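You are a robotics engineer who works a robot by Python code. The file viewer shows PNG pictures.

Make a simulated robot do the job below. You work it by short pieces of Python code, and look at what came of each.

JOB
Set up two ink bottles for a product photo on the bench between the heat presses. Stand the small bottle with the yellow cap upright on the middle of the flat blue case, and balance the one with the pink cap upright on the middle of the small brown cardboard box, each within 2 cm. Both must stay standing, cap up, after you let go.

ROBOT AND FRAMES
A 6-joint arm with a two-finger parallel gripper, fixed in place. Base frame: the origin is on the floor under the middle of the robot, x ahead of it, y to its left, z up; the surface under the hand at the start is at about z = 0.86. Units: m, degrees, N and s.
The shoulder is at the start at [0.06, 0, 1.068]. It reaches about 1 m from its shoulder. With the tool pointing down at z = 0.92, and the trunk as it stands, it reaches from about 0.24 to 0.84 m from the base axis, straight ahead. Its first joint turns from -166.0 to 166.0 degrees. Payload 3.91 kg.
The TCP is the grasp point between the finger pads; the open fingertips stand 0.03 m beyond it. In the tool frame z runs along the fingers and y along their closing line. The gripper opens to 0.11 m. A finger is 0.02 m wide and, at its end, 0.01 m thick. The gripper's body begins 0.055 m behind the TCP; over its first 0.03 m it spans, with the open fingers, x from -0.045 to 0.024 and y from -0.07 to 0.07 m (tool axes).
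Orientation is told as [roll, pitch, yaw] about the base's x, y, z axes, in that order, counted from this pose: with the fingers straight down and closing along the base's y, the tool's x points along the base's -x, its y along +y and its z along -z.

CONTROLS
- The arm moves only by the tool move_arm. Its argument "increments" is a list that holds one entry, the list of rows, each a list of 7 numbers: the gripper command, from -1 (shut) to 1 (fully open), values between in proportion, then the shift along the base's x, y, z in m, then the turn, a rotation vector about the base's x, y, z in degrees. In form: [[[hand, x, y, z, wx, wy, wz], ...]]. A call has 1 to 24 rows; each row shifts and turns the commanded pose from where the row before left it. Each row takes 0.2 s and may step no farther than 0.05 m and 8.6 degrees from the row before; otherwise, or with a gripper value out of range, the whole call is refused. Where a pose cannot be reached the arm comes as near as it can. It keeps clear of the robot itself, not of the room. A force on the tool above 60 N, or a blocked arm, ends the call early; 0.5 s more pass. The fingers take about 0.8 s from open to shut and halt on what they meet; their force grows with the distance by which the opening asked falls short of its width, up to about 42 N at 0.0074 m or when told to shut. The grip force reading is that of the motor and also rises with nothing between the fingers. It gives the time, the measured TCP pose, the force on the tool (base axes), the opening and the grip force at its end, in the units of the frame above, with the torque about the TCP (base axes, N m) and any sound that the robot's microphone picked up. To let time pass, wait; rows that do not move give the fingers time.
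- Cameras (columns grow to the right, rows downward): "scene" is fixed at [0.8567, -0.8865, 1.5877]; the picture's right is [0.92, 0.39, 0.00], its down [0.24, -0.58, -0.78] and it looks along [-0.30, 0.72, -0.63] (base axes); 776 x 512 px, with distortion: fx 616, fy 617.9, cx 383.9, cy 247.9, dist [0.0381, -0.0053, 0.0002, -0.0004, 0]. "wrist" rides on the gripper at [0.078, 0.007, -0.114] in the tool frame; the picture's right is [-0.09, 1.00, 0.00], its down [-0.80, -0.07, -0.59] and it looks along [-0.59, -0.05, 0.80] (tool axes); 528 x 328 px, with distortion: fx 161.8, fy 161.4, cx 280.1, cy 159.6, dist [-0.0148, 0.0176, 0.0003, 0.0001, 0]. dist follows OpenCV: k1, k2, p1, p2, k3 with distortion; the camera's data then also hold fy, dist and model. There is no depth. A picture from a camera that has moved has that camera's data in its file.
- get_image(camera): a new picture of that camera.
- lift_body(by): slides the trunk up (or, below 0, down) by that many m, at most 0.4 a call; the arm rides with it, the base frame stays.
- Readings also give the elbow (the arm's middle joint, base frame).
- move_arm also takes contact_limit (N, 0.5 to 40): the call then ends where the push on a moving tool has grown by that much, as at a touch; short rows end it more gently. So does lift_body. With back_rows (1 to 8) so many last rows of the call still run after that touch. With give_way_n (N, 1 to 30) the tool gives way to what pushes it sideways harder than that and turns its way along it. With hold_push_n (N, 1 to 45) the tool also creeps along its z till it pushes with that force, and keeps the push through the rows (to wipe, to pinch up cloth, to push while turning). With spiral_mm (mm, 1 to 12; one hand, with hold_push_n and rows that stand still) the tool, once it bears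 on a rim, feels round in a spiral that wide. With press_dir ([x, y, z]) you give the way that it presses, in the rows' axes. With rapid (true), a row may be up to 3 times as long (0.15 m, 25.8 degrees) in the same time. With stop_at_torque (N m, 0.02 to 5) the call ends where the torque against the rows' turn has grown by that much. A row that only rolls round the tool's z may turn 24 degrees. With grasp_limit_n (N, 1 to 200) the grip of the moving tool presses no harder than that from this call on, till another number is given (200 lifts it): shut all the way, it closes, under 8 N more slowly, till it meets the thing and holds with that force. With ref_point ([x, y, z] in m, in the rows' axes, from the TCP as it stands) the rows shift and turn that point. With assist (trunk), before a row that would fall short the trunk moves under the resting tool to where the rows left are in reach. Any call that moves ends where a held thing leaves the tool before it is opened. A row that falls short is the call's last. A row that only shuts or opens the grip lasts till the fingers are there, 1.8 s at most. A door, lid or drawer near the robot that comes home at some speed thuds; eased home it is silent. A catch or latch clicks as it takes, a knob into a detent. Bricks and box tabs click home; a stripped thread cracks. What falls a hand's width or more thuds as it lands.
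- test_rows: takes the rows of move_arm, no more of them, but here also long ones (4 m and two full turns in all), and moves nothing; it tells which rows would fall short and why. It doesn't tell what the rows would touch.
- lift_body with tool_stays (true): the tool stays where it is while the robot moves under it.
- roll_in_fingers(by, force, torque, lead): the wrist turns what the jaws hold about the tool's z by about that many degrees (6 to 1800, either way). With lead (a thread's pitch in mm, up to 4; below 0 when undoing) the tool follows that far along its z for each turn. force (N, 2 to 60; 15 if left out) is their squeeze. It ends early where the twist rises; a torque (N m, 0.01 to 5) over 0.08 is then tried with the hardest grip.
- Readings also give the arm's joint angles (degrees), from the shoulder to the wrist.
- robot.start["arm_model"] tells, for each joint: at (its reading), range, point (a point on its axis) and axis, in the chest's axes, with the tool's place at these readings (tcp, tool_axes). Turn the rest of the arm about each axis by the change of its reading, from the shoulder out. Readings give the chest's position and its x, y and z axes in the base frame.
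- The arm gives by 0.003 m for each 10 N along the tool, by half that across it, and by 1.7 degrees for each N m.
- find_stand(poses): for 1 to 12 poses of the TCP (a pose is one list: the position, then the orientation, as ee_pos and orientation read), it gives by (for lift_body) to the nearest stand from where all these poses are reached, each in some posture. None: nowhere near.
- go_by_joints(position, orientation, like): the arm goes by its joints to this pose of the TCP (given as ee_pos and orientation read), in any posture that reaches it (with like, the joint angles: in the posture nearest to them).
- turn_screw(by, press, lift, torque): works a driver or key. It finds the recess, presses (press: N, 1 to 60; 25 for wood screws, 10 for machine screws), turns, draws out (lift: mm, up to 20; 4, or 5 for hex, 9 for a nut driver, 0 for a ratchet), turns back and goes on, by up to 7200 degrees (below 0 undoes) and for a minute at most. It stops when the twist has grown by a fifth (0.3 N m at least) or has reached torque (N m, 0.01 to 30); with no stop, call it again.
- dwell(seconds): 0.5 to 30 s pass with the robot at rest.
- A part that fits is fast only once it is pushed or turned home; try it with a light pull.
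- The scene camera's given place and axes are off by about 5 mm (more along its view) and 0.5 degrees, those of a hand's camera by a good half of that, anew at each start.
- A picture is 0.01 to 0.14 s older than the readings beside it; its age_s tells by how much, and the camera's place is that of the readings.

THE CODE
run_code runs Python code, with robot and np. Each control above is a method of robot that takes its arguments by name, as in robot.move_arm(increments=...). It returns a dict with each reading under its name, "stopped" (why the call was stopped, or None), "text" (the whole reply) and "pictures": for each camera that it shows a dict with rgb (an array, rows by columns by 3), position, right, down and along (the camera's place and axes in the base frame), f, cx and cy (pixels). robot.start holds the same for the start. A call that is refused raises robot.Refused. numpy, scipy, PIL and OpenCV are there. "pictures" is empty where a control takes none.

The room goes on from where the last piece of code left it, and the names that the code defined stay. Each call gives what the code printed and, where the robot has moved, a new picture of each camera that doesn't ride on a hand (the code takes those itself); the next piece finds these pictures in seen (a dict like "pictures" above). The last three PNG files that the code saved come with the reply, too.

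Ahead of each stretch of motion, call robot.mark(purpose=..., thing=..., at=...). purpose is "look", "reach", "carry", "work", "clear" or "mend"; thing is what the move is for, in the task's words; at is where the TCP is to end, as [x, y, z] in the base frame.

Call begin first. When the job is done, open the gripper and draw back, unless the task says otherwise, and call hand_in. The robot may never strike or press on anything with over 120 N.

Request:
begin()

```text
The code runs in /workdir/runs/start0.
clock: 0.0
ee_pos: [0.4308, 0.0794, 1.1901]
orientation: [-0.1, 0.0, 0.0]
contact_force: [0.1, 0.2, -0.2]
wrist_torque: [-0.01, 0.01, -0.01]
width: 0.1101
grasp_force: 0.1
joint angles: [-21.9, 10.0, 0.0, 88.8, 0.0, 81.2, 21.9]
elbow: [0.0836, 0.0095, 1.4991]
trunk travel left (down, up): [-0.483, 0.057]
chest position: [0.0004, 0.0003, 1.0672]
chest axes: [[1.0, 0.0, -0.0004], [0.0, 1.0, -0.0003], [0.0004, 0.0003, 1.0]]
at 0 s; pictures: scene
```

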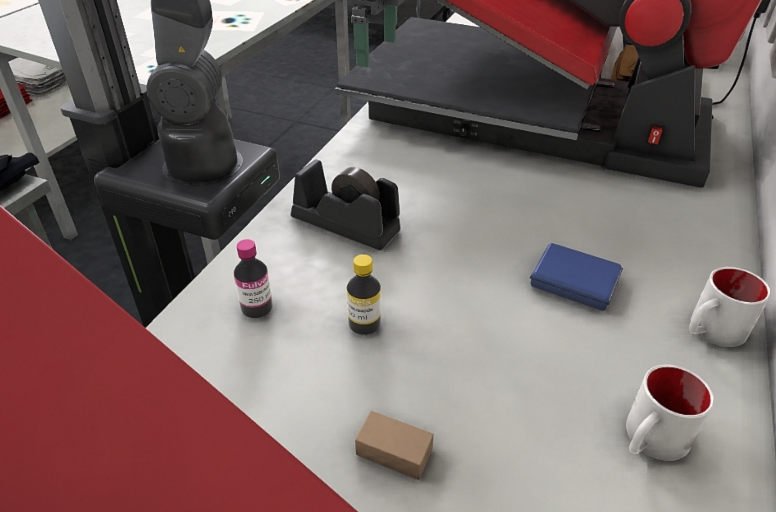

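```python
from PIL import Image
import cv2
print(robot.start.keys())
print(robot.start["arm_model"])
s=robot.get_image(camera="scene"); w=robot.get_image(camera="wrist")
S=s["pictures"]["scene"]; W=w["pictures"]["wrist"]
for P in (S,W): print({k:v for k,v in P.items() if k!='rgb'})
Image.fromarray(S['rgb']).resize((1552,1024),Image.LANCZOS).save('s.png')
Image.fromarray(W['rgb']).resize((1584,984),Image.LANCZOS).save('w.png')
```

```text
dict_keys(['stopped', 'text', 'clock', 'ee_pos', 'orientation', 'contact_force', 'wrist_torque', 'width', 'grasp_force', 'joint angles', 'elbow', 'trunk travel left (down, up)', 'chest position', 'chest axes', 'pictures', 'arm_model'])
{'at': [-21.86, 9.99, 0.0, 88.82, 0.0, 81.18, 21.86], 'range': [[-164.0, 164.0], [-84.0, 118.0], [0.0, 0.0], [2.0, 152.0], [-164.0, 164.0], [-115.0, 115.0], [-172.0, 172.0]], 'point': [[0.0597, -0.0002, -0.1799], [0.0596, -0.0003, 0.0001], [0.0803, 0.008, 0.1272], [0.083, 0.0091, 0.4323], [0.1816, 0.0486, 0.3653], [0.4303, 0.0783, 0.3279], [0.4304, 0.0783, 0.2579]], 'axis': [[0.0004, 0.0003, -1.0], [-0.3724, 0.9281, 0.0001], [0.0, 0.0, 0.0], [-0.3724, 0.9281, 0.0001], [0.9172, 0.368, -0.1528], [-0.3724, 0.9281, 0.0], [0.0004, 0.0002, -1.0]], 'slides': [False, False, False, False, False, False, False], 'tcp': [0.4304, 0.0784, 0.1229], 'tool_axes': [[-1.0, 0.0, -0.0004], [0.0, 1.0, 0.0002], [0.0004, 0.0002, -1.0]]}
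{'position': array([ 0.8567, -0.8865,  1.5877]), 'right': array([0.9212, 0.389 , 0.    ]), 'down': array([ 0.2439, -0.5776, -0.7791]), 'along': array([-0.303 ,  0.7177, -0.627 ]), 'f': 616.0, 'cx': 383.9, 'cy': 247.9, 'fy': 617.9, 'dist': array([ 0.0381, -0.0053,  0.0002, -0.0004,  0.    ]), 'model': 'radial', 'age_s': 0.108}
{'position': array([0.3538, 0.0855, 1.3035]), 'right': array([0.0877, 0.9961, 0.0012]), 'down': array([ 0.8018, -0.0713,  0.5935]), 'along': array([ 0.5912, -0.0511, -0.8049]), 'f': 161.8, 'cx': 280.1, 'cy': 159.6, 'fy': 161.4, 'dist': array([-0.0148,  0.0176,  0.0003,  0.0001,  0.    ]), 'model': 'radial', 'age_s': 0.116}
at 0 s; pictures: s.png, w.png
```

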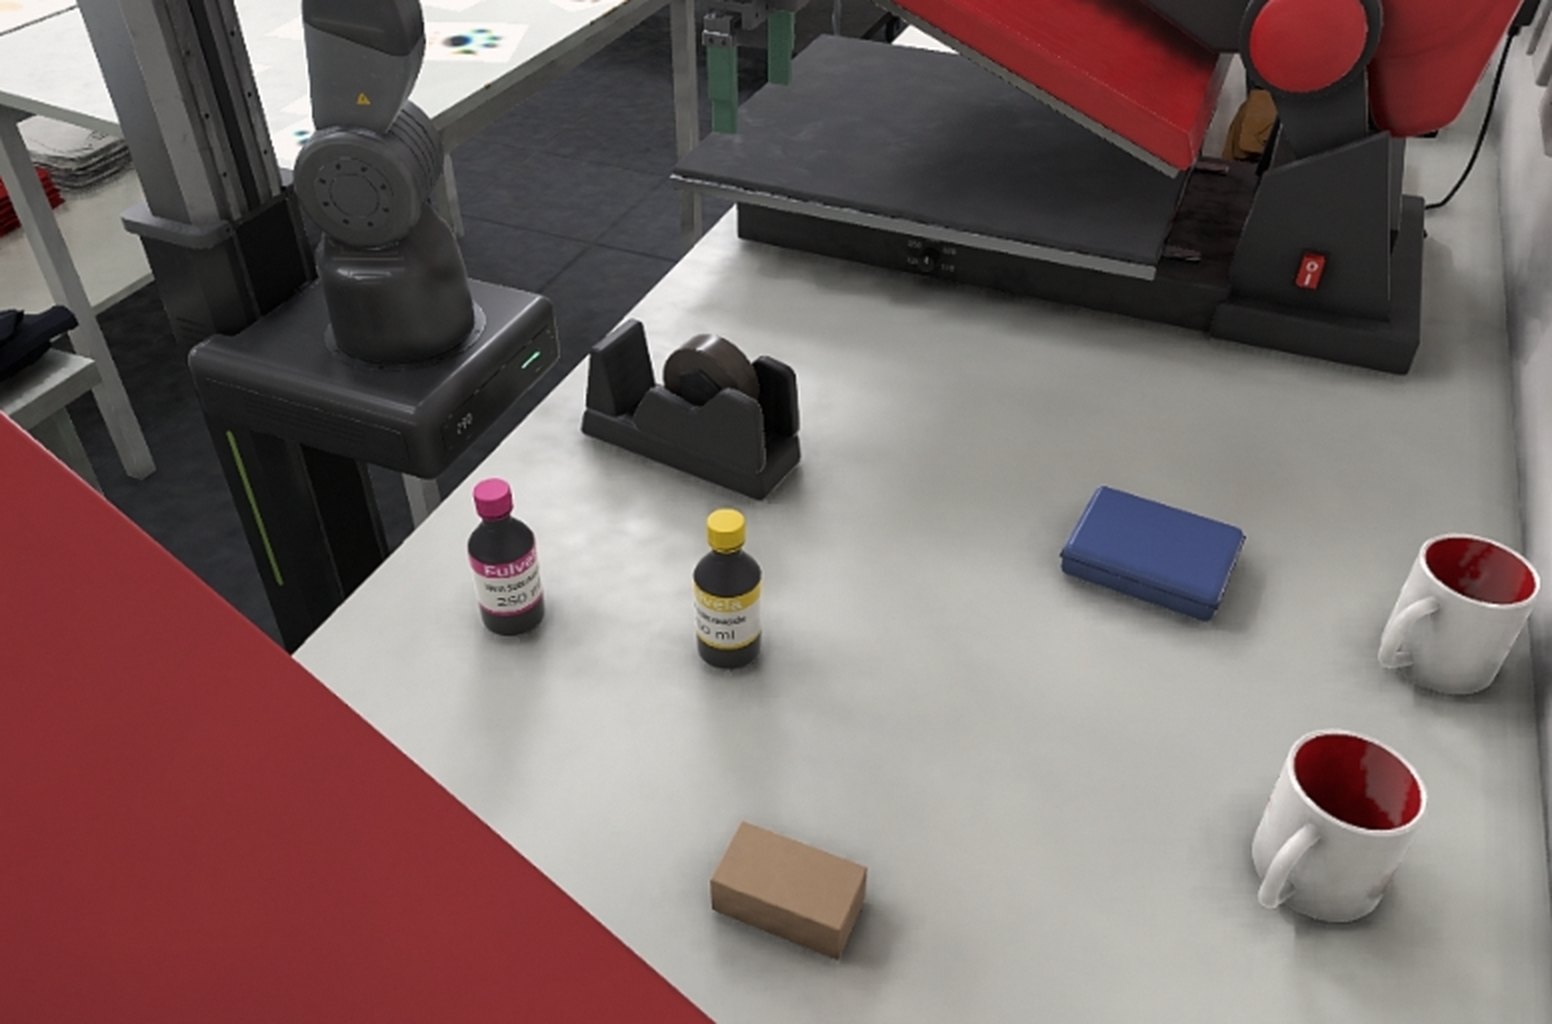

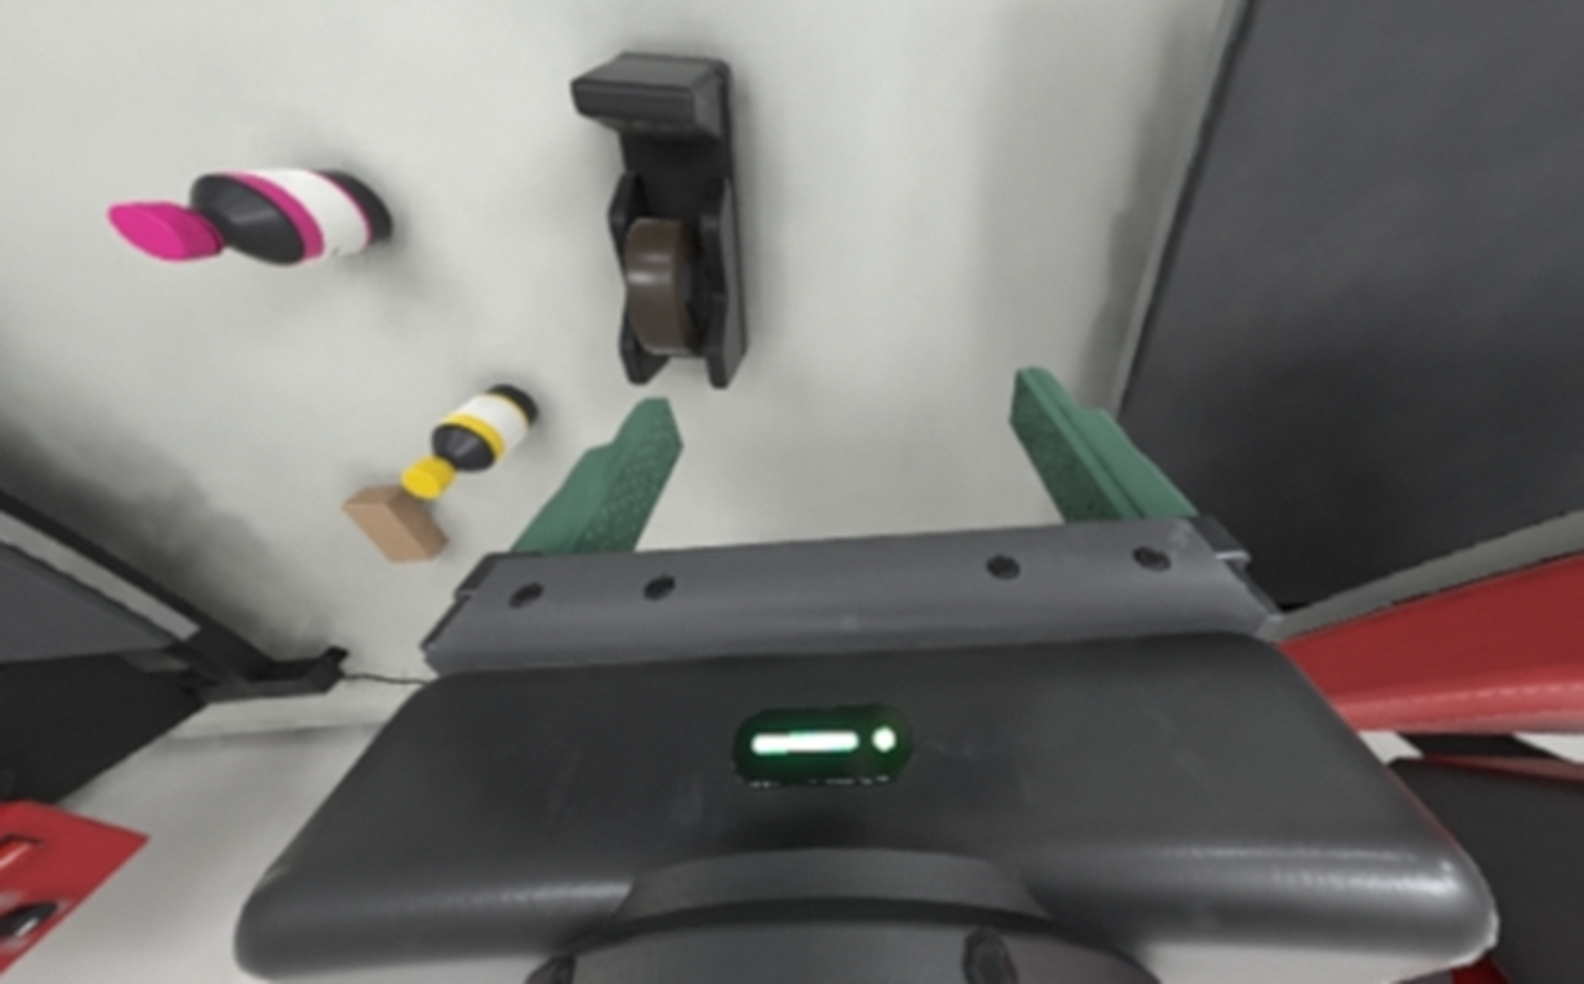

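```python
def K(P): return np.array([[P['f'],0,P['cx']],[0,P['fy'],P['cy']],[0,0,1]])
def Rm(P): return np.array([P['right'],P['down'],P['along']])
def ray(P,u,v):
    n=cv2.undistortPointsIter(np.array([[[u,v]]],float),K(P),np.array(P['dist']),None,None,(3,100,1e-10))[0,0]
    d=Rm(P).T@np.array([n[0],n[1],1]); return d/np.linalg.norm(d)
def onz(P,u,v,z):
    d=ray(P,u,v); return P['position']+d*(z-P['position'][2])/d[2]
def proj(P,X):
    X=np.atleast_2d(np.array(X,float)); c=(X-P['position'])@Rm(P).T
    return cv2.projectPoints(c,np.zeros(3),np.zeros(3),K(P),np.array(P['dist']))[0][:,0]
def tri(obs):
    A=np.zeros((3,3));b=np.zeros(3)
    for P,u,v in obs:
        d=ray(P,u,v);M=np.eye(3)-np.outer(d,d);A+=M;b+=M@P['position']
    X=np.linalg.solve(A,b)
    return X,[np.round(proj(P,X)[0]-[u,v],1) for P,u,v in obs]
from PIL import ImageDraw
def crop(P,u0,v0,u1,v1,k,name=None,step=10):
    im=Image.fromarray(P['rgb'][v0:v1,u0:u1]).resize(((u1-u0)*k,(v1-v0)*k),Image.BICUBIC)
    d=ImageDraw.Draw(im)
    for u in range((u0//step+1)*step,u1,step):
        x=(u-u0+.5)*k; d.line([x,0,x,8],fill='red'); d.text((x+2,8),str(u),fill='red')
    for v in range((v0//step+1)*step,v1,step):
        y=(v-v0+.5)*k; d.line([0,y,8,y],fill='red'); d.text((10,y-5),str(v),fill='red')
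    if name: im.save(name)
    return im
S0,W0=S,W
crop(S,220,225,400,345,8,'a.png'); crop(S,340,395,450,490,10,'b.png'); crop(S,515,230,640,320,10,'c.png')
print('pinkcap',tri([(S,246,244.5),(W,50,76)]))
print('yelcap',tri([(S,363,261),(W,140.5,160)]))
print(onz(S,256,306,.86),onz(S,364.5,323,.86))
print(onz(S,394,438,.895),onz(S,576,270,.885))
```

```text
pinkcap (array([ 0.37513967, -0.28962668,  1.00146985]), [array([-0.7, -0.2]), array([1.3, 0.7])])
yelcap (array([ 0.55263032, -0.25659756,  1.00016055]), [array([-2.8,  0.3]), array([1.7, 1.2])])
[ 0.36717162 -0.28058554  0.86      ] [ 0.55179167 -0.24584606  0.86      ]
[ 0.68616113 -0.44884531  0.895     ] [ 0.84813081 -0.00856619  0.885     ]
at 0 s; pictures: a.png, b.png, c.png
```

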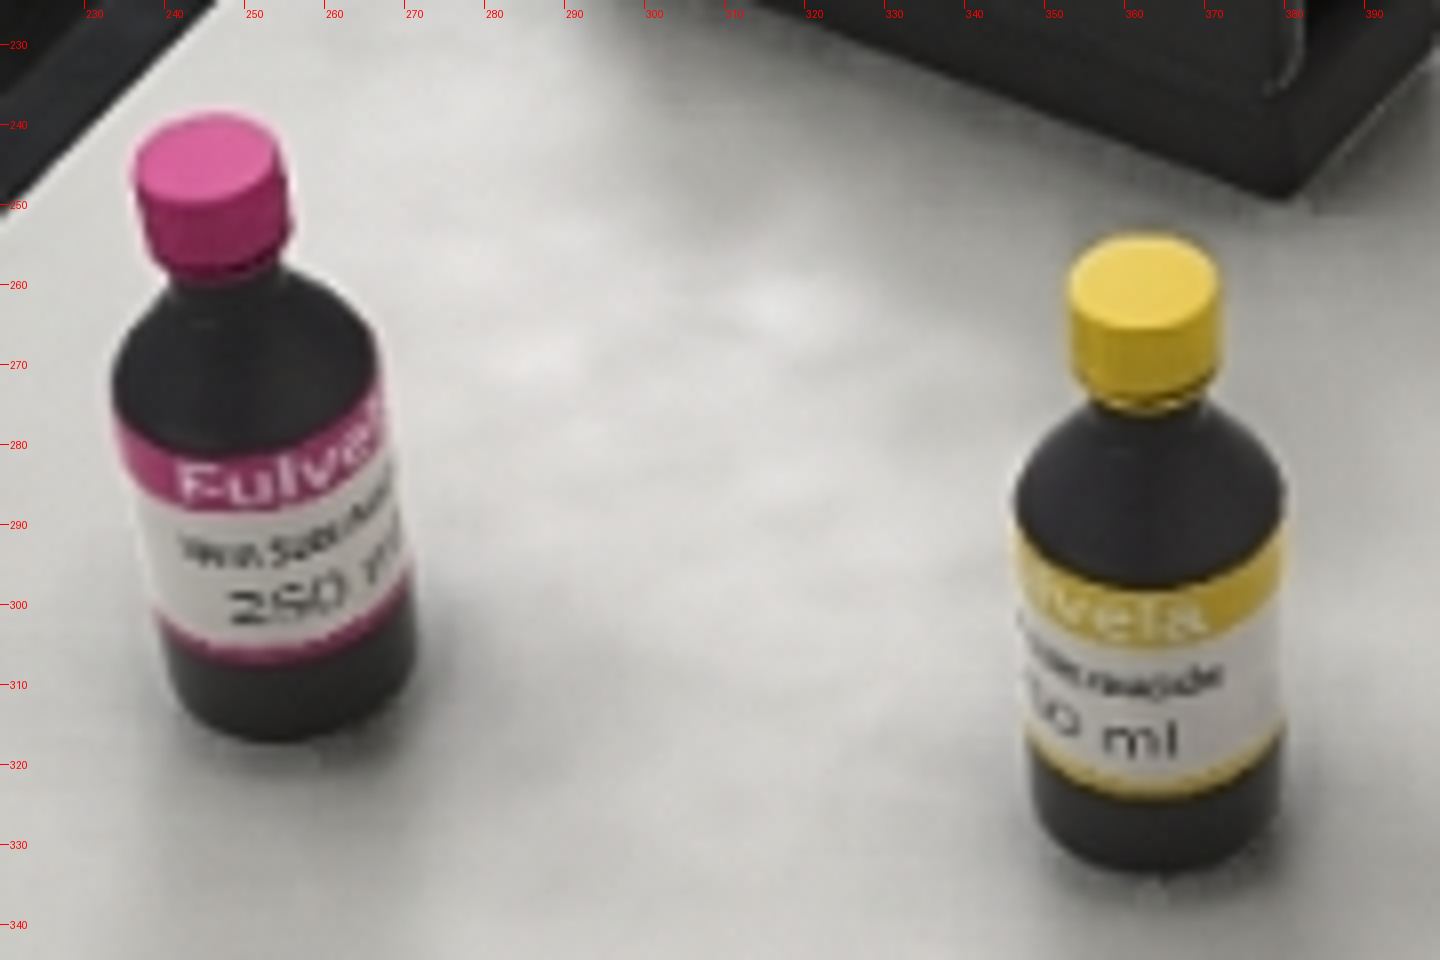

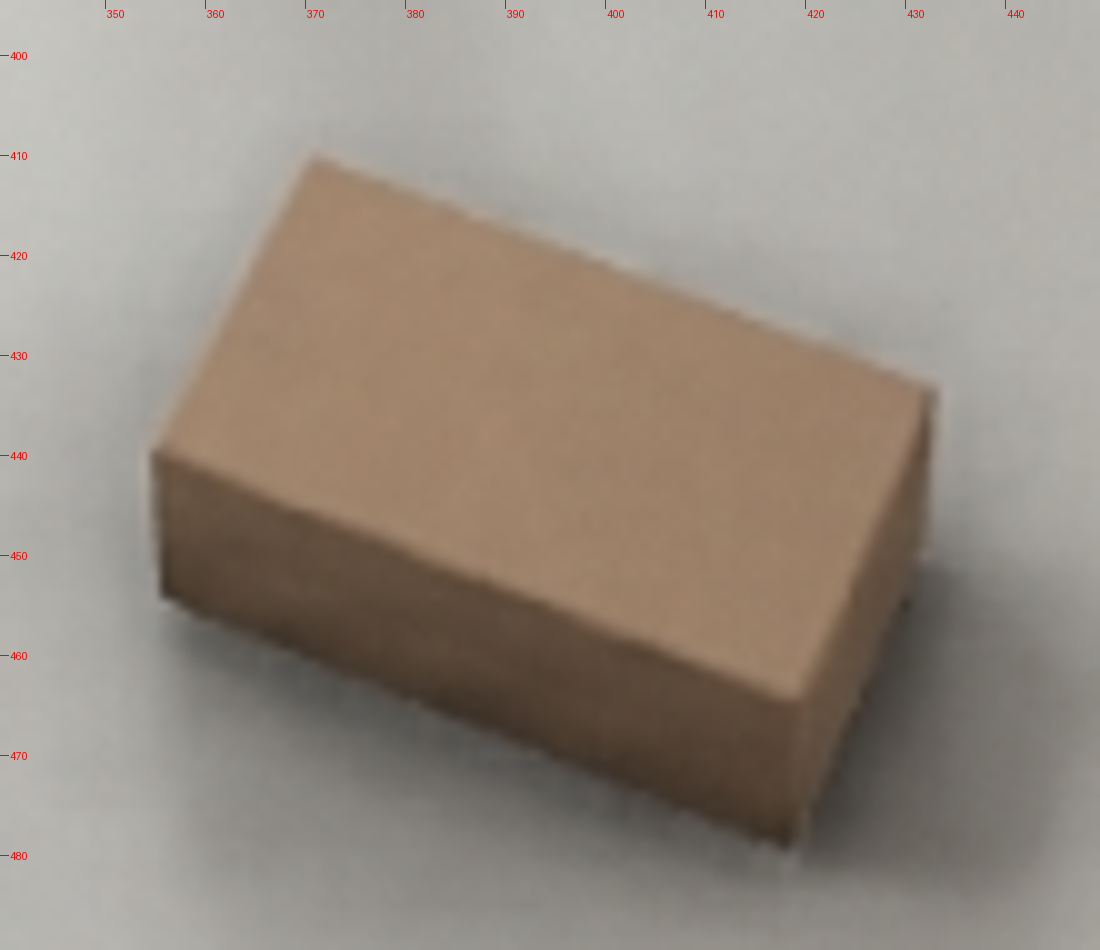

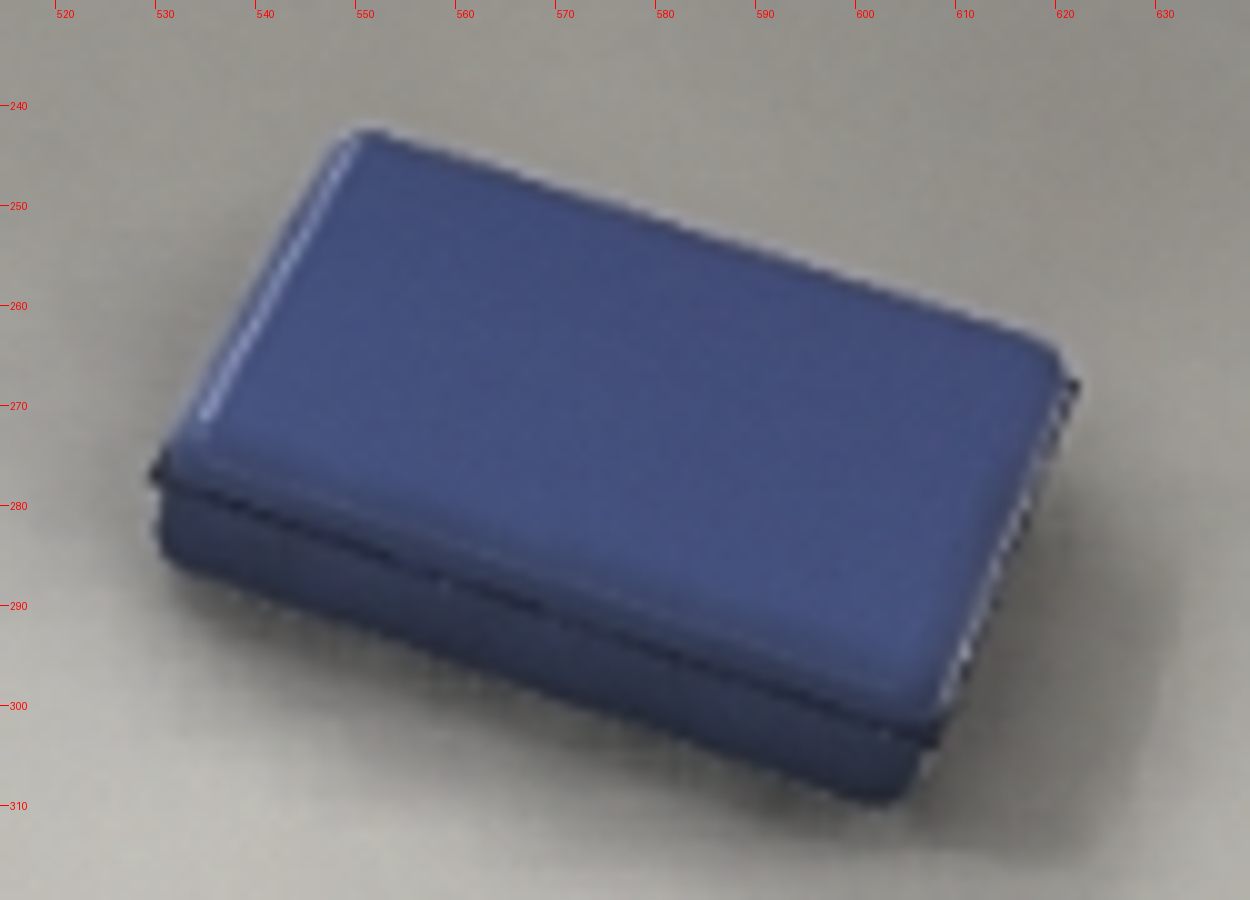

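```python
np.set_printoptions(precision=4,suppress=True)
crop(W,25,45,195,200,7,'a.png')
bt=[(370.8,410),(433.2,433),(419.3,464.5),(354.7,439.3)]
for zt in (0.86,0.865,0.87):
    print('table',zt)
    b1=onz(S,356,454.3,zt);b2=onz(S,418.7,479.5,zt);print(b1,b2)
    for h in (0.028,0.032,0.036): print(h,[onz(S,*p,zt+h)[:2] for p in bt])
ct=[(549.5,241.5),(621.5,263.8),(607,300),(531.5,274)]
print(onz(S,530,286,.86),onz(S,604.5,311.5,.86))
for h in (0.022,0.026,0.03): print(h,[onz(S,*p,.86+h)[:2] for p in ct])
# presses
print('left platen',[onz(S,*p,.95) for p in [(336,88),(577,136)]],[onz(W,*p,.95) for p in [(410,0),(372,135)]])
print('right platen',[onz(W,*p,.95) for p in [(0,168),(66,209)]], onz(W,113,228,.86))
d=ray(W,49,279); n=np.cross(ray(S,0,207),ray(S,357,511)); t=((S['position']-W['position'])@n)/(d@n); print('red corner',W['position']+t*d)
for y in(-0.6,-0.65,-0.7):
    print(y,[S['position']+ray(S,*p)*(y-S['position'][1])/ray(S,*p)[1] for p in [(0,207),(357,511)]])
print('mugs',onz(S,660,440,.86),onz(S,725,330,.86),'tape',onz(S,291,215,.86),onz(S,381,249,.86),onz(S,400,230,.86))
for p in (0,-15,-25,-35):
    print(p,robot.find_stand(poses=[[0.85,-0.01,0.98,0,p,0],[0.85,-0.01,1.07,0,p,0],[0.686,-0.449,0.99,0,p,-35],[0.686,-0.449,1.08,0,p,-35],[0.375,-0.29,0.95,0,p,-40],[0.55,-0.255,0.95,0,p,-25]])['text'])
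```

```text
table 0.86
[ 0.6404 -0.4692  0.86  ] [ 0.7296 -0.4707  0.86  ]
0.028 [array([ 0.6388, -0.4163]), array([ 0.7291, -0.4173]), array([ 0.7281, -0.4673]), array([ 0.6379, -0.4661])]
0.032 [array([ 0.6401, -0.419 ]), array([ 0.7299, -0.42  ]), array([ 0.7288, -0.4697]), array([ 0.6392, -0.4685])]
0.036 [array([ 0.6413, -0.4216]), array([ 0.7306, -0.4227]), array([ 0.7296, -0.4721]), array([ 0.6404, -0.4709])]
table 0.865
[ 0.6419 -0.4721  0.865 ] [ 0.7305 -0.4735  0.865 ]
0.028 [array([ 0.6404, -0.4196]), array([ 0.73  , -0.4207]), array([ 0.729 , -0.4703]), array([ 0.6395, -0.4691])]
0.032 [array([ 0.6416, -0.4223]), array([ 0.7308, -0.4234]), array([ 0.7298, -0.4727]), array([ 0.6407, -0.4715])]
0.036 [array([ 0.6429, -0.425 ]), array([ 0.7315, -0.426 ]), array([ 0.7305, -0.4751]), array([ 0.642 , -0.4739])]
table 0.87
[ 0.6434 -0.475   0.87  ] [ 0.7313 -0.4764  0.87  ]
0.028 [array([ 0.6419, -0.423 ]), array([ 0.731, -0.424]), array([ 0.7299, -0.4733]), array([ 0.6411, -0.4721])]
0.032 [array([ 0.6432, -0.4257]), array([ 0.7317, -0.4267]), array([ 0.7307, -0.4757]), array([ 0.6423, -0.4745])]
0.036 [array([ 0.6444, -0.4284]), array([ 0.7324, -0.4294]), array([ 0.7314, -0.4781]), array([ 0.6436, -0.4769])]
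[ 0.7813 -0.0517  0.86  ] [ 0.9085 -0.0657  0.86  ]
0.022 [array([0.79  , 0.0576]), array([0.9186, 0.0431]), array([ 0.9072, -0.0614]), array([ 0.7792, -0.0454])]
0.026 [array([0.7904, 0.0522]), array([0.9183, 0.0379]), array([ 0.9069, -0.0661]), array([ 0.7797, -0.0502])]
0.03 [array([0.7908, 0.0469]), array([0.9179, 0.0326]), array([ 0.9066, -0.0708]), array([ 0.7801, -0.055 ])]
left platen [array([0.2019, 0.3661, 0.95  ]), array([0.7788, 0.3498, 0.95  ])] [array([0.3236, 0.2911, 0.95  ]), array([0.5586, 0.2937, 0.95  ])]
right platen [array([ 0.5756, -0.6652,  0.95  ]), array([ 0.7559, -0.6748,  0.95  ])] [ 1.0212 -0.7916  0.86  ]
red corner [ 0.9225 -0.7099  1.0873]
-0.6 [array([ 0.3659, -0.6   ,  1.2681]), array([ 0.7063, -0.6   ,  0.9876])]
-0.65 [array([ 0.4515, -0.65  ,  1.3239]), array([ 0.7325, -0.65  ,  1.0923])]
-0.7 [array([ 0.5372, -0.7   ,  1.3797]), array([ 0.7588, -0.7   ,  1.1971])]
mugs [ 1.0085 -0.2882  0.86  ] [ 1.0898 -0.0335  0.86  ] tape [ 0.2916 -0.0292  0.86  ] [ 0.5013 -0.0587  0.86  ] [0.5124 0.01   0.86  ]
0 by: None
-15 by: None
-25 by: 0.0
-35 by: -0.1
at 0 s; pictures: scene, a.png
```

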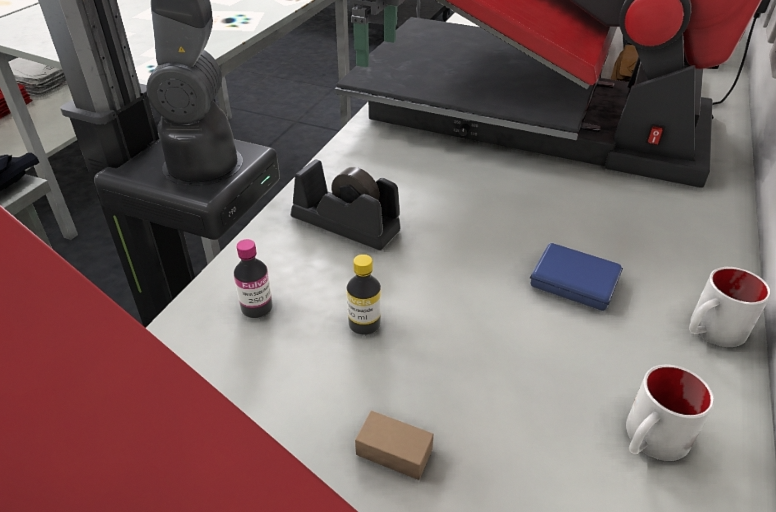

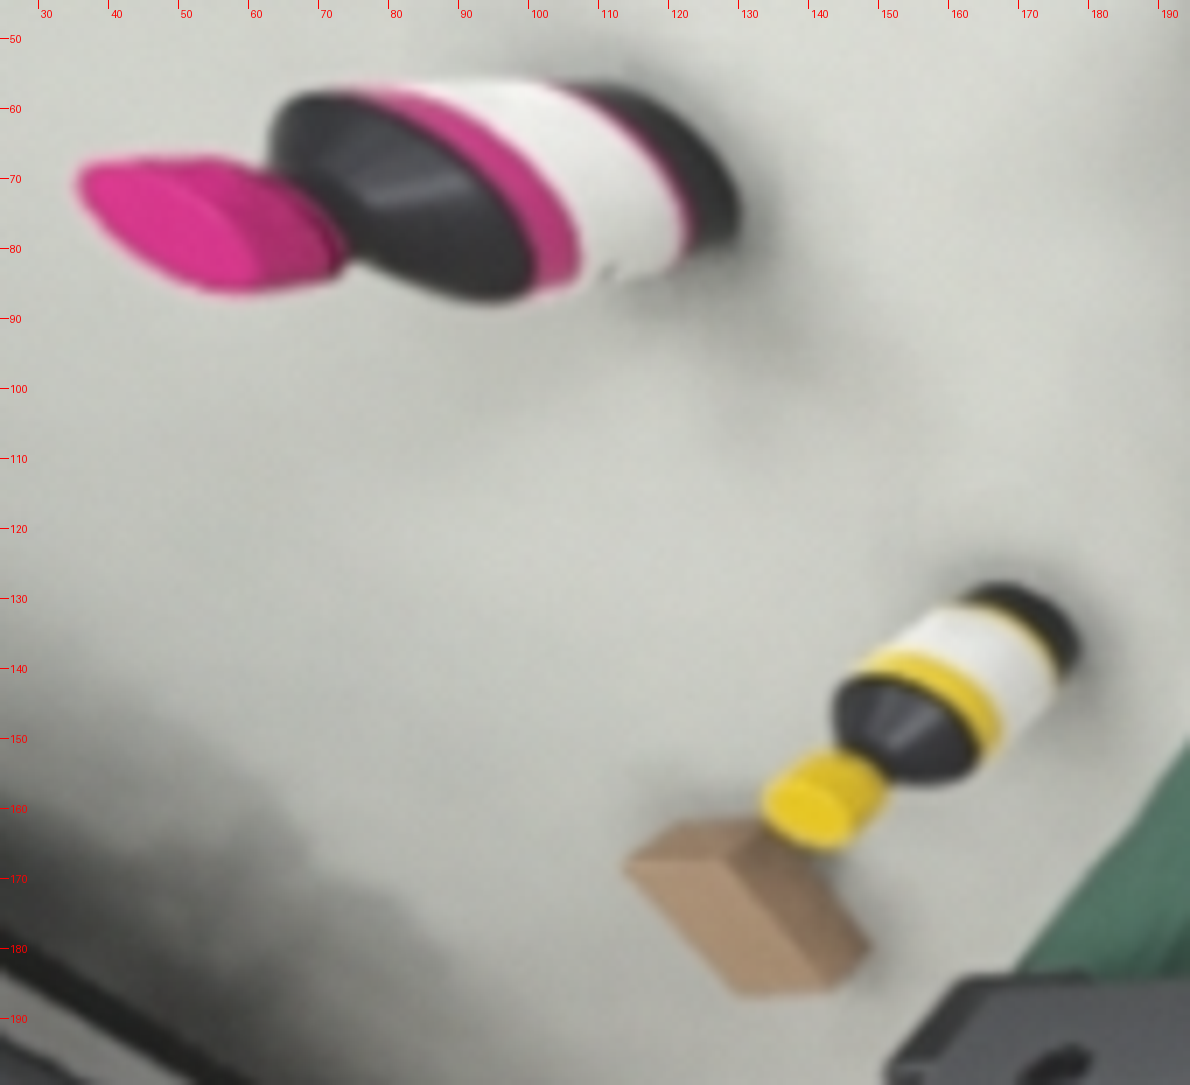

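```python
from scipy.optimize import least_squares, brentq
from scipy.spatial.transform import Rotation as Ro
print('pink',tri([(S,245.4,244.2),(W,48.8,77)]))
print('yel',tri([(S,362.4,259.5),(W,139.8,160.6)]))
for a,b in zip(bt,[(128,167),(142.5,186.5),(130,187),(113,168)]): print(tri([(S,*a),(W,*b)]))
def heights(P,c,items):
    dv=P['position'][:2]-c; dv/=np.linalg.norm(dv)
    return [round(brentq(lambda z:proj(P,[*(c+r*dv),z])[0,1]-v,0.7,1.2),4) for r,v in items]
for zt in (0.99,0.995,1.0,1.005):
    c=onz(S,362.4,259.5,zt)[:2]
    print('Y',zt,c,heights(S,c,[(0.0142,274),(0.026,298.3),(0.026,324),(0.0255,333.5)]))
    c=onz(S,245.4,244.2,zt)[:2]
    print('P',zt,c,heights(S,c,[(0.0142,258.5),(0.026,281.7),(0.026,307.3),(0.0255,317.3)]))
for p in (-20,-25,-30,-35,-40):
  for nm,pose in dict(case=[0.85,-0.01,0.97,0,p,0],caseup=[0.85,-0.01,1.03,0,p,0],box=[0.686,-0.449,0.98,0,p,-35],boxup=[0.686,-0.449,1.04,0,p,-35],pink=[0.375,-0.29,0.945,0,p,-40],pinkup=[0.33,-0.25,1.06,0,p,-40],yel=[0.55,-0.255,0.945,0,p,-25],yelup=[0.5,-0.23,1.06,0,p,-25]).items():
    print(p,nm,robot.find_stand(poses=[pose])['text'],end='; ')
  print()
```

```text
pink (array([ 0.3759, -0.2911,  1.0031]), [array([-0.3, -0.1]), array([0.7, 0.3])])
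yel (array([ 0.5521, -0.2564,  1.0028]), [array([-2.5,  0.3]), array([1.6, 1.1])])
(array([ 0.6395, -0.426 ,  0.9   ]), [array([-2.6,  0.3]), array([1.1, 0.7])])
(array([ 0.7276, -0.43  ,  0.9025]), [array([-3.8,  0.8]), array([1.2, 1. ])])
(array([ 0.7269, -0.477 ,  0.9004]), [array([-3.3,  0.6]), array([1.1, 0.8])])
(array([ 0.6388, -0.4748,  0.9   ]), [array([-2.5,  0.2]), array([1.1, 0.6])])
Y 0.99 [ 0.5488 -0.2407] [0.9735, 0.9344, 0.8784, 0.8561]
P 0.99 [ 0.3658 -0.2777] [0.9726, 0.9344, 0.8783, 0.8548]
Y 0.995 [ 0.5513 -0.2461] [0.9787, 0.9401, 0.8846, 0.8625]
P 0.995 [ 0.3699 -0.2828] [0.9778, 0.9401, 0.8845, 0.8612]
Y 1.0 [ 0.5539 -0.2515] [0.9839, 0.9457, 0.8907, 0.8688]
P 1.0 [ 0.374  -0.2879] [0.9831, 0.9457, 0.8906, 0.8675]
Y 1.005 [ 0.5565 -0.2569] [0.9892, 0.9514, 0.8969, 0.8752]
P 1.005 [ 0.3781 -0.293 ] [0.9883, 0.9514, 0.8968, 0.8738]
-20 case by: 0.0; -20 caseup by: 0.0; -20 box by: 0.0; -20 boxup by: 0.0; -20 pink by: 0.0; -20 pinkup by: 0.0; -20 yel by: 0.0; -20 yelup by: 0.0; 
-25 case by: 0.0; -25 caseup by: 0.0; -25 box by: 0.0; -25 boxup by: 0.0; -25 pink by: -0.1; -25 pinkup by: 0.0; -25 yel by: 0.0; -25 yelup by: 0.0; 
-30 case by: 0.0; -30 caseup by: 0.0; -30 box by: 0.0; -30 boxup by: 0.0; -30 pink by: -0.1; -30 pinkup by: 0.0; -30 yel by: 0.0; -30 yelup by: 0.0; 
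-35 case by: 0.0; -35 caseup by: 0.0; -35 box by: 0.0; -35 boxup by: 0.0; -35 pink by: -0.1; -35 pinkup by: 0.0; -35 yel by: -0.1; -35 yelup by: 0.0; 
-40 case by: 0.0; -40 caseup by: 0.0; -40 box by: 0.0; -40 boxup by: 0.0; -40 pink by: 0.0; -40 pinkup by: -0.1; -40 yel by: -0.1; -40 yelup by: 0.0;
at 0 s; pictures: scene
```

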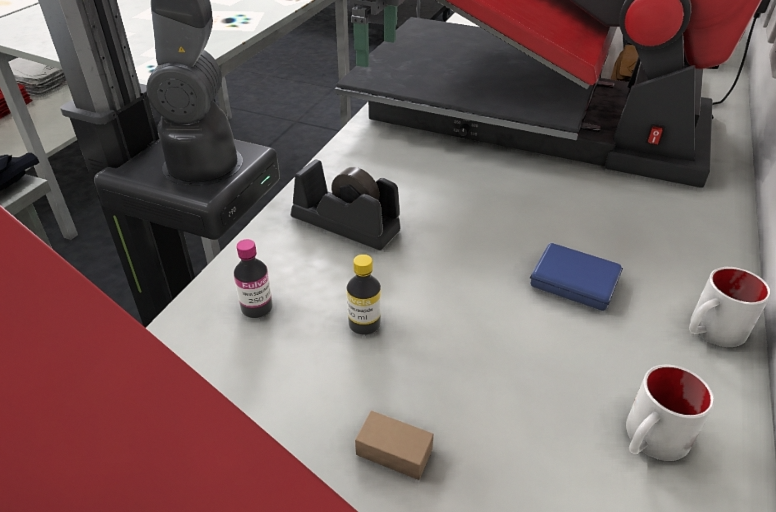

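```python
def Rof(o): return Ro.from_euler('xyz',o,degrees=True)
def tz(o): return Rof(o).apply([0,0,-1])
cur=dict(p=np.array(robot.start['ee_pos']),R=Rof(robot.start['orientation']),g=1.0)
def bez(pts,t):
    pts=[np.array(p,float) for p in pts]
    while len(pts)>1: pts=[a*(1-t)+b*t for a,b in zip(pts,pts[1:])]
    return pts[0]
def plan(ctrl,o,g=None,n=None,vmax=0.042,rot=(0,1),show=False):
    ts=np.linspace(0,1,400); C=np.array([bez([cur['p']]+list(ctrl),t) for t in ts])
    L=np.r_[0,np.cumsum(np.linalg.norm(np.diff(C,axis=0),axis=1))]
    rv=(Rof(o)*cur['R'].inv()).as_rotvec(degrees=True)
    g=cur['g'] if g is None else g
    for m in ([n] if n else range(2,25)):
        w=np.minimum(1,np.minimum(np.arange(m)+.7,np.arange(m)[::-1]+.7)/2.7); s=np.r_[0,np.cumsum(w)]/w.sum()
        Pp=np.array([np.interp(s*L[-1],L,C[:,i]) for i in range(3)]).T
        sr=np.clip((s-rot[0])/(rot[1]-rot[0]),0,1)
        dP=np.diff(Pp,axis=0); dR=np.outer(np.diff(sr),rv)
        if np.linalg.norm(dP,axis=1).max()<=vmax and np.linalg.norm(dR,axis=1).max()<=7.5: break
    if show: print(Pp)
    return [[float(g),*map(float,a),*map(float,b)] for a,b in zip(dP,dR)]
def go(rows,**k):
    r=robot.move_arm(increments=[rows],**k)
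    if r['stopped']:
        cur['p']=np.array(r['ee_pos']); cur['R']=Rof(r['orientation'])
    else:
        for q in rows:
            cur['p']=cur['p']+q[1:4]; cur['R']=Ro.from_rotvec(q[4:],degrees=True)*cur['R']
    cur['g']=rows[-1][0]
    print(r['text']); return r
def pic(c): return robot.get_image(camera=c)['pictures'][c]
oY=[0,-25,-27]
G=np.array([0.553,-0.254,0.935]); pre=G-(0.017+0.105)*tz(oY)
rows=plan([pre-0.12*tz(oY),pre],oY,show=True)
t=robot.test_rows(increments=[rows]); print(t['text'])
robot.mark(purpose="reach",thing="bottle with the yellow cap",at=list(map(float,G-0.017*tz(oY))))
r=go(rows)
W1=pic('wrist'); S1=pic('scene')
Image.fromarray(W1['rgb']).resize((1584,984),Image.LANCZOS).save('w.png')
```

```text
[[ 0.4308  0.0794  1.1901]
 [ 0.4319  0.0697  1.1889]
 [ 0.4345  0.0463  1.1856]
 [ 0.4391  0.0093  1.1796]
 [ 0.4442 -0.0274  1.1723]
 [ 0.4498 -0.0637  1.1635]
 [ 0.4562 -0.0993  1.1528]
 [ 0.4636 -0.1339  1.1395]
 [ 0.4722 -0.1667  1.1229]
 [ 0.4825 -0.1961  1.1016]
 [ 0.4947 -0.2191  1.0744]
 [ 0.5034 -0.2283  1.0543]
 [ 0.5071 -0.2306  1.0456]]
every row is in reach
clock: 3.7
ee_pos: [0.5079, -0.2315, 1.0438]
orientation: [0.3, -24.8, -27.1]
contact_force: [0.3, 0.6, -0.3]
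wrist_torque: [0.0, -0.01, -0.01]
width: 0.1101
grasp_force: 0.0
joint angles: [18.7, 26.1, 0.0, 99.6, -6.7, 29.9, 13.5]
elbow: [0.1966, -0.046, 1.4774]
joints allow a turn about the tool's z of: [160.0, -180.0]
trunk travel left (down, up): [-0.483, 0.057]
chest position: [0.0007, -0.0004, 1.0682]
chest axes: [[1.0, 0.0, -0.0007], [0.0, 1.0, 0.0005], [0.0007, -0.0005, 1.0]]
at 4 s; pictures: scene, w.png
```

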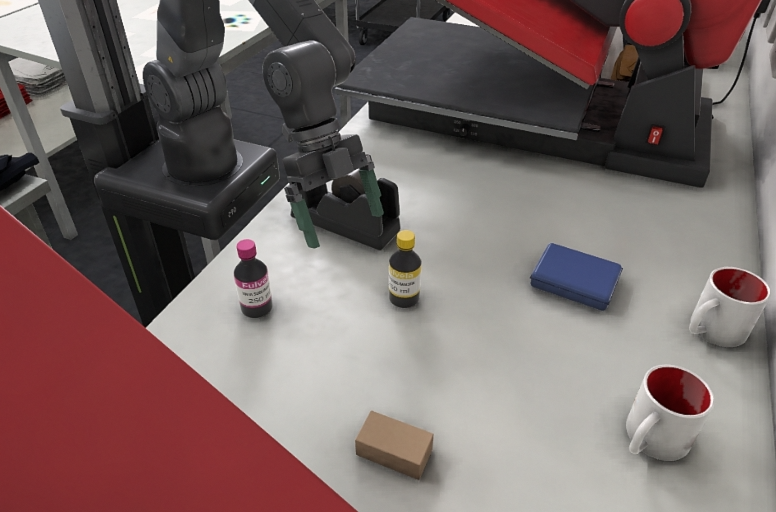

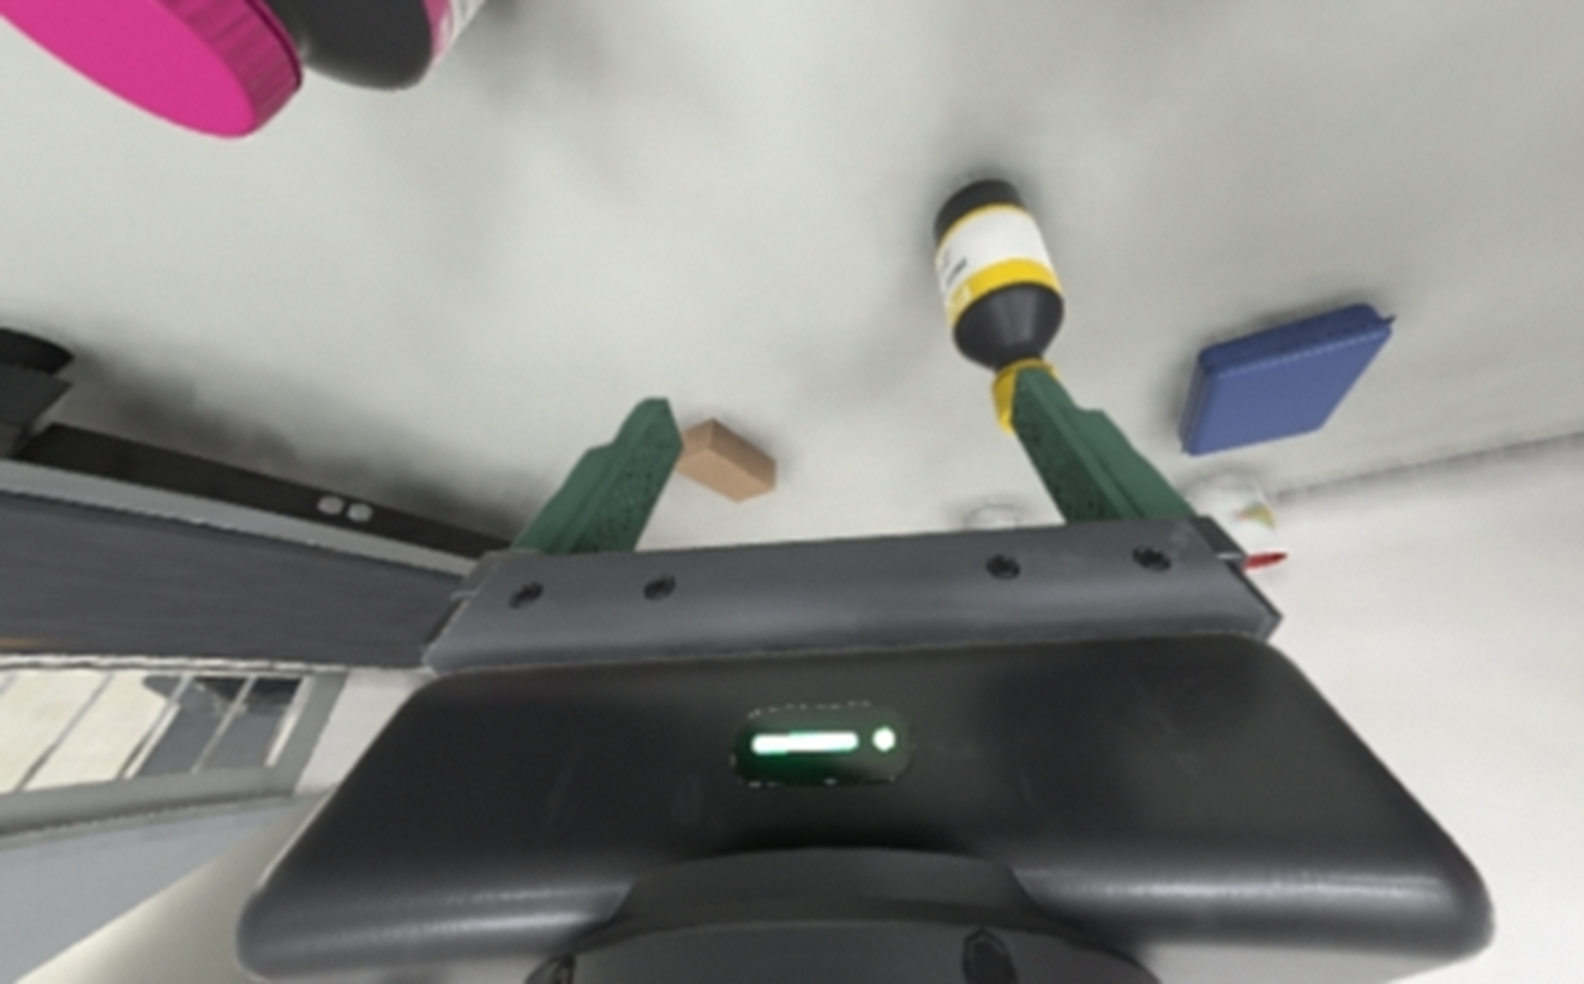

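```python
W1b=pic('wrist'); S1b=pic('scene')
def capblob(P,col,box):
    u0,v0,u1,v1=box; a=P['rgb'][v0:v1,u0:u1].astype(int)
    m=((a[...,0]>205)&(a[...,1]>175)&(a[...,2]<140)) if col=='y' else ((a[...,0]>190)&(a[...,1]<125)&(a[...,2]>125))
    n,l,st,ce=cv2.connectedComponentsWithStats(m.astype(np.uint8)); i=1+np.argmax(st[1:,4]); return ce[i]+[u0,v0],st[i,4]
print(capblob(S0,'y',(340,245,390,280)),capblob(S1,'y',(380,220,430,255)),capblob(S1b,'y',(380,220,430,255)))
print(capblob(S0,'p',(225,230,270,262)),capblob(S1b,'p',(225,230,270,262)))
crop(S1b,370,220,440,315,10,'a.png'); crop(W1b,295,50,475,165,8,'b.png'); crop(W1b,205,125,275,180,14,'c.png')
print({k:v for k,v in W1b.items() if k!='rgb'})
```

```text
(array([362.2722, 259.9937]), np.int32(158)) (array([405.5372, 235.0331]), np.int32(121)) (array([405.4754, 235.0164]), np.int32(122))
(array([245.3721, 244.4264]), np.int32(129)) (array([245.5, 244.5]), np.int32(122))
{'position': array([ 0.4047, -0.1726,  1.1152]), 'right': array([0.5235, 0.8512, 0.0401]), 'down': array([ 0.3914, -0.2821,  0.8759]), 'along': array([ 0.7568, -0.4428, -0.4808]), 'f': 161.8, 'cx': 280.1, 'cy': 159.6, 'fy': 161.4, 'dist': array([-0.0148,  0.0176,  0.0003,  0.0001,  0.    ]), 'model': 'radial', 'age_s': 0.1}
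at 4 s; pictures: a.png, b.png, c.png
```

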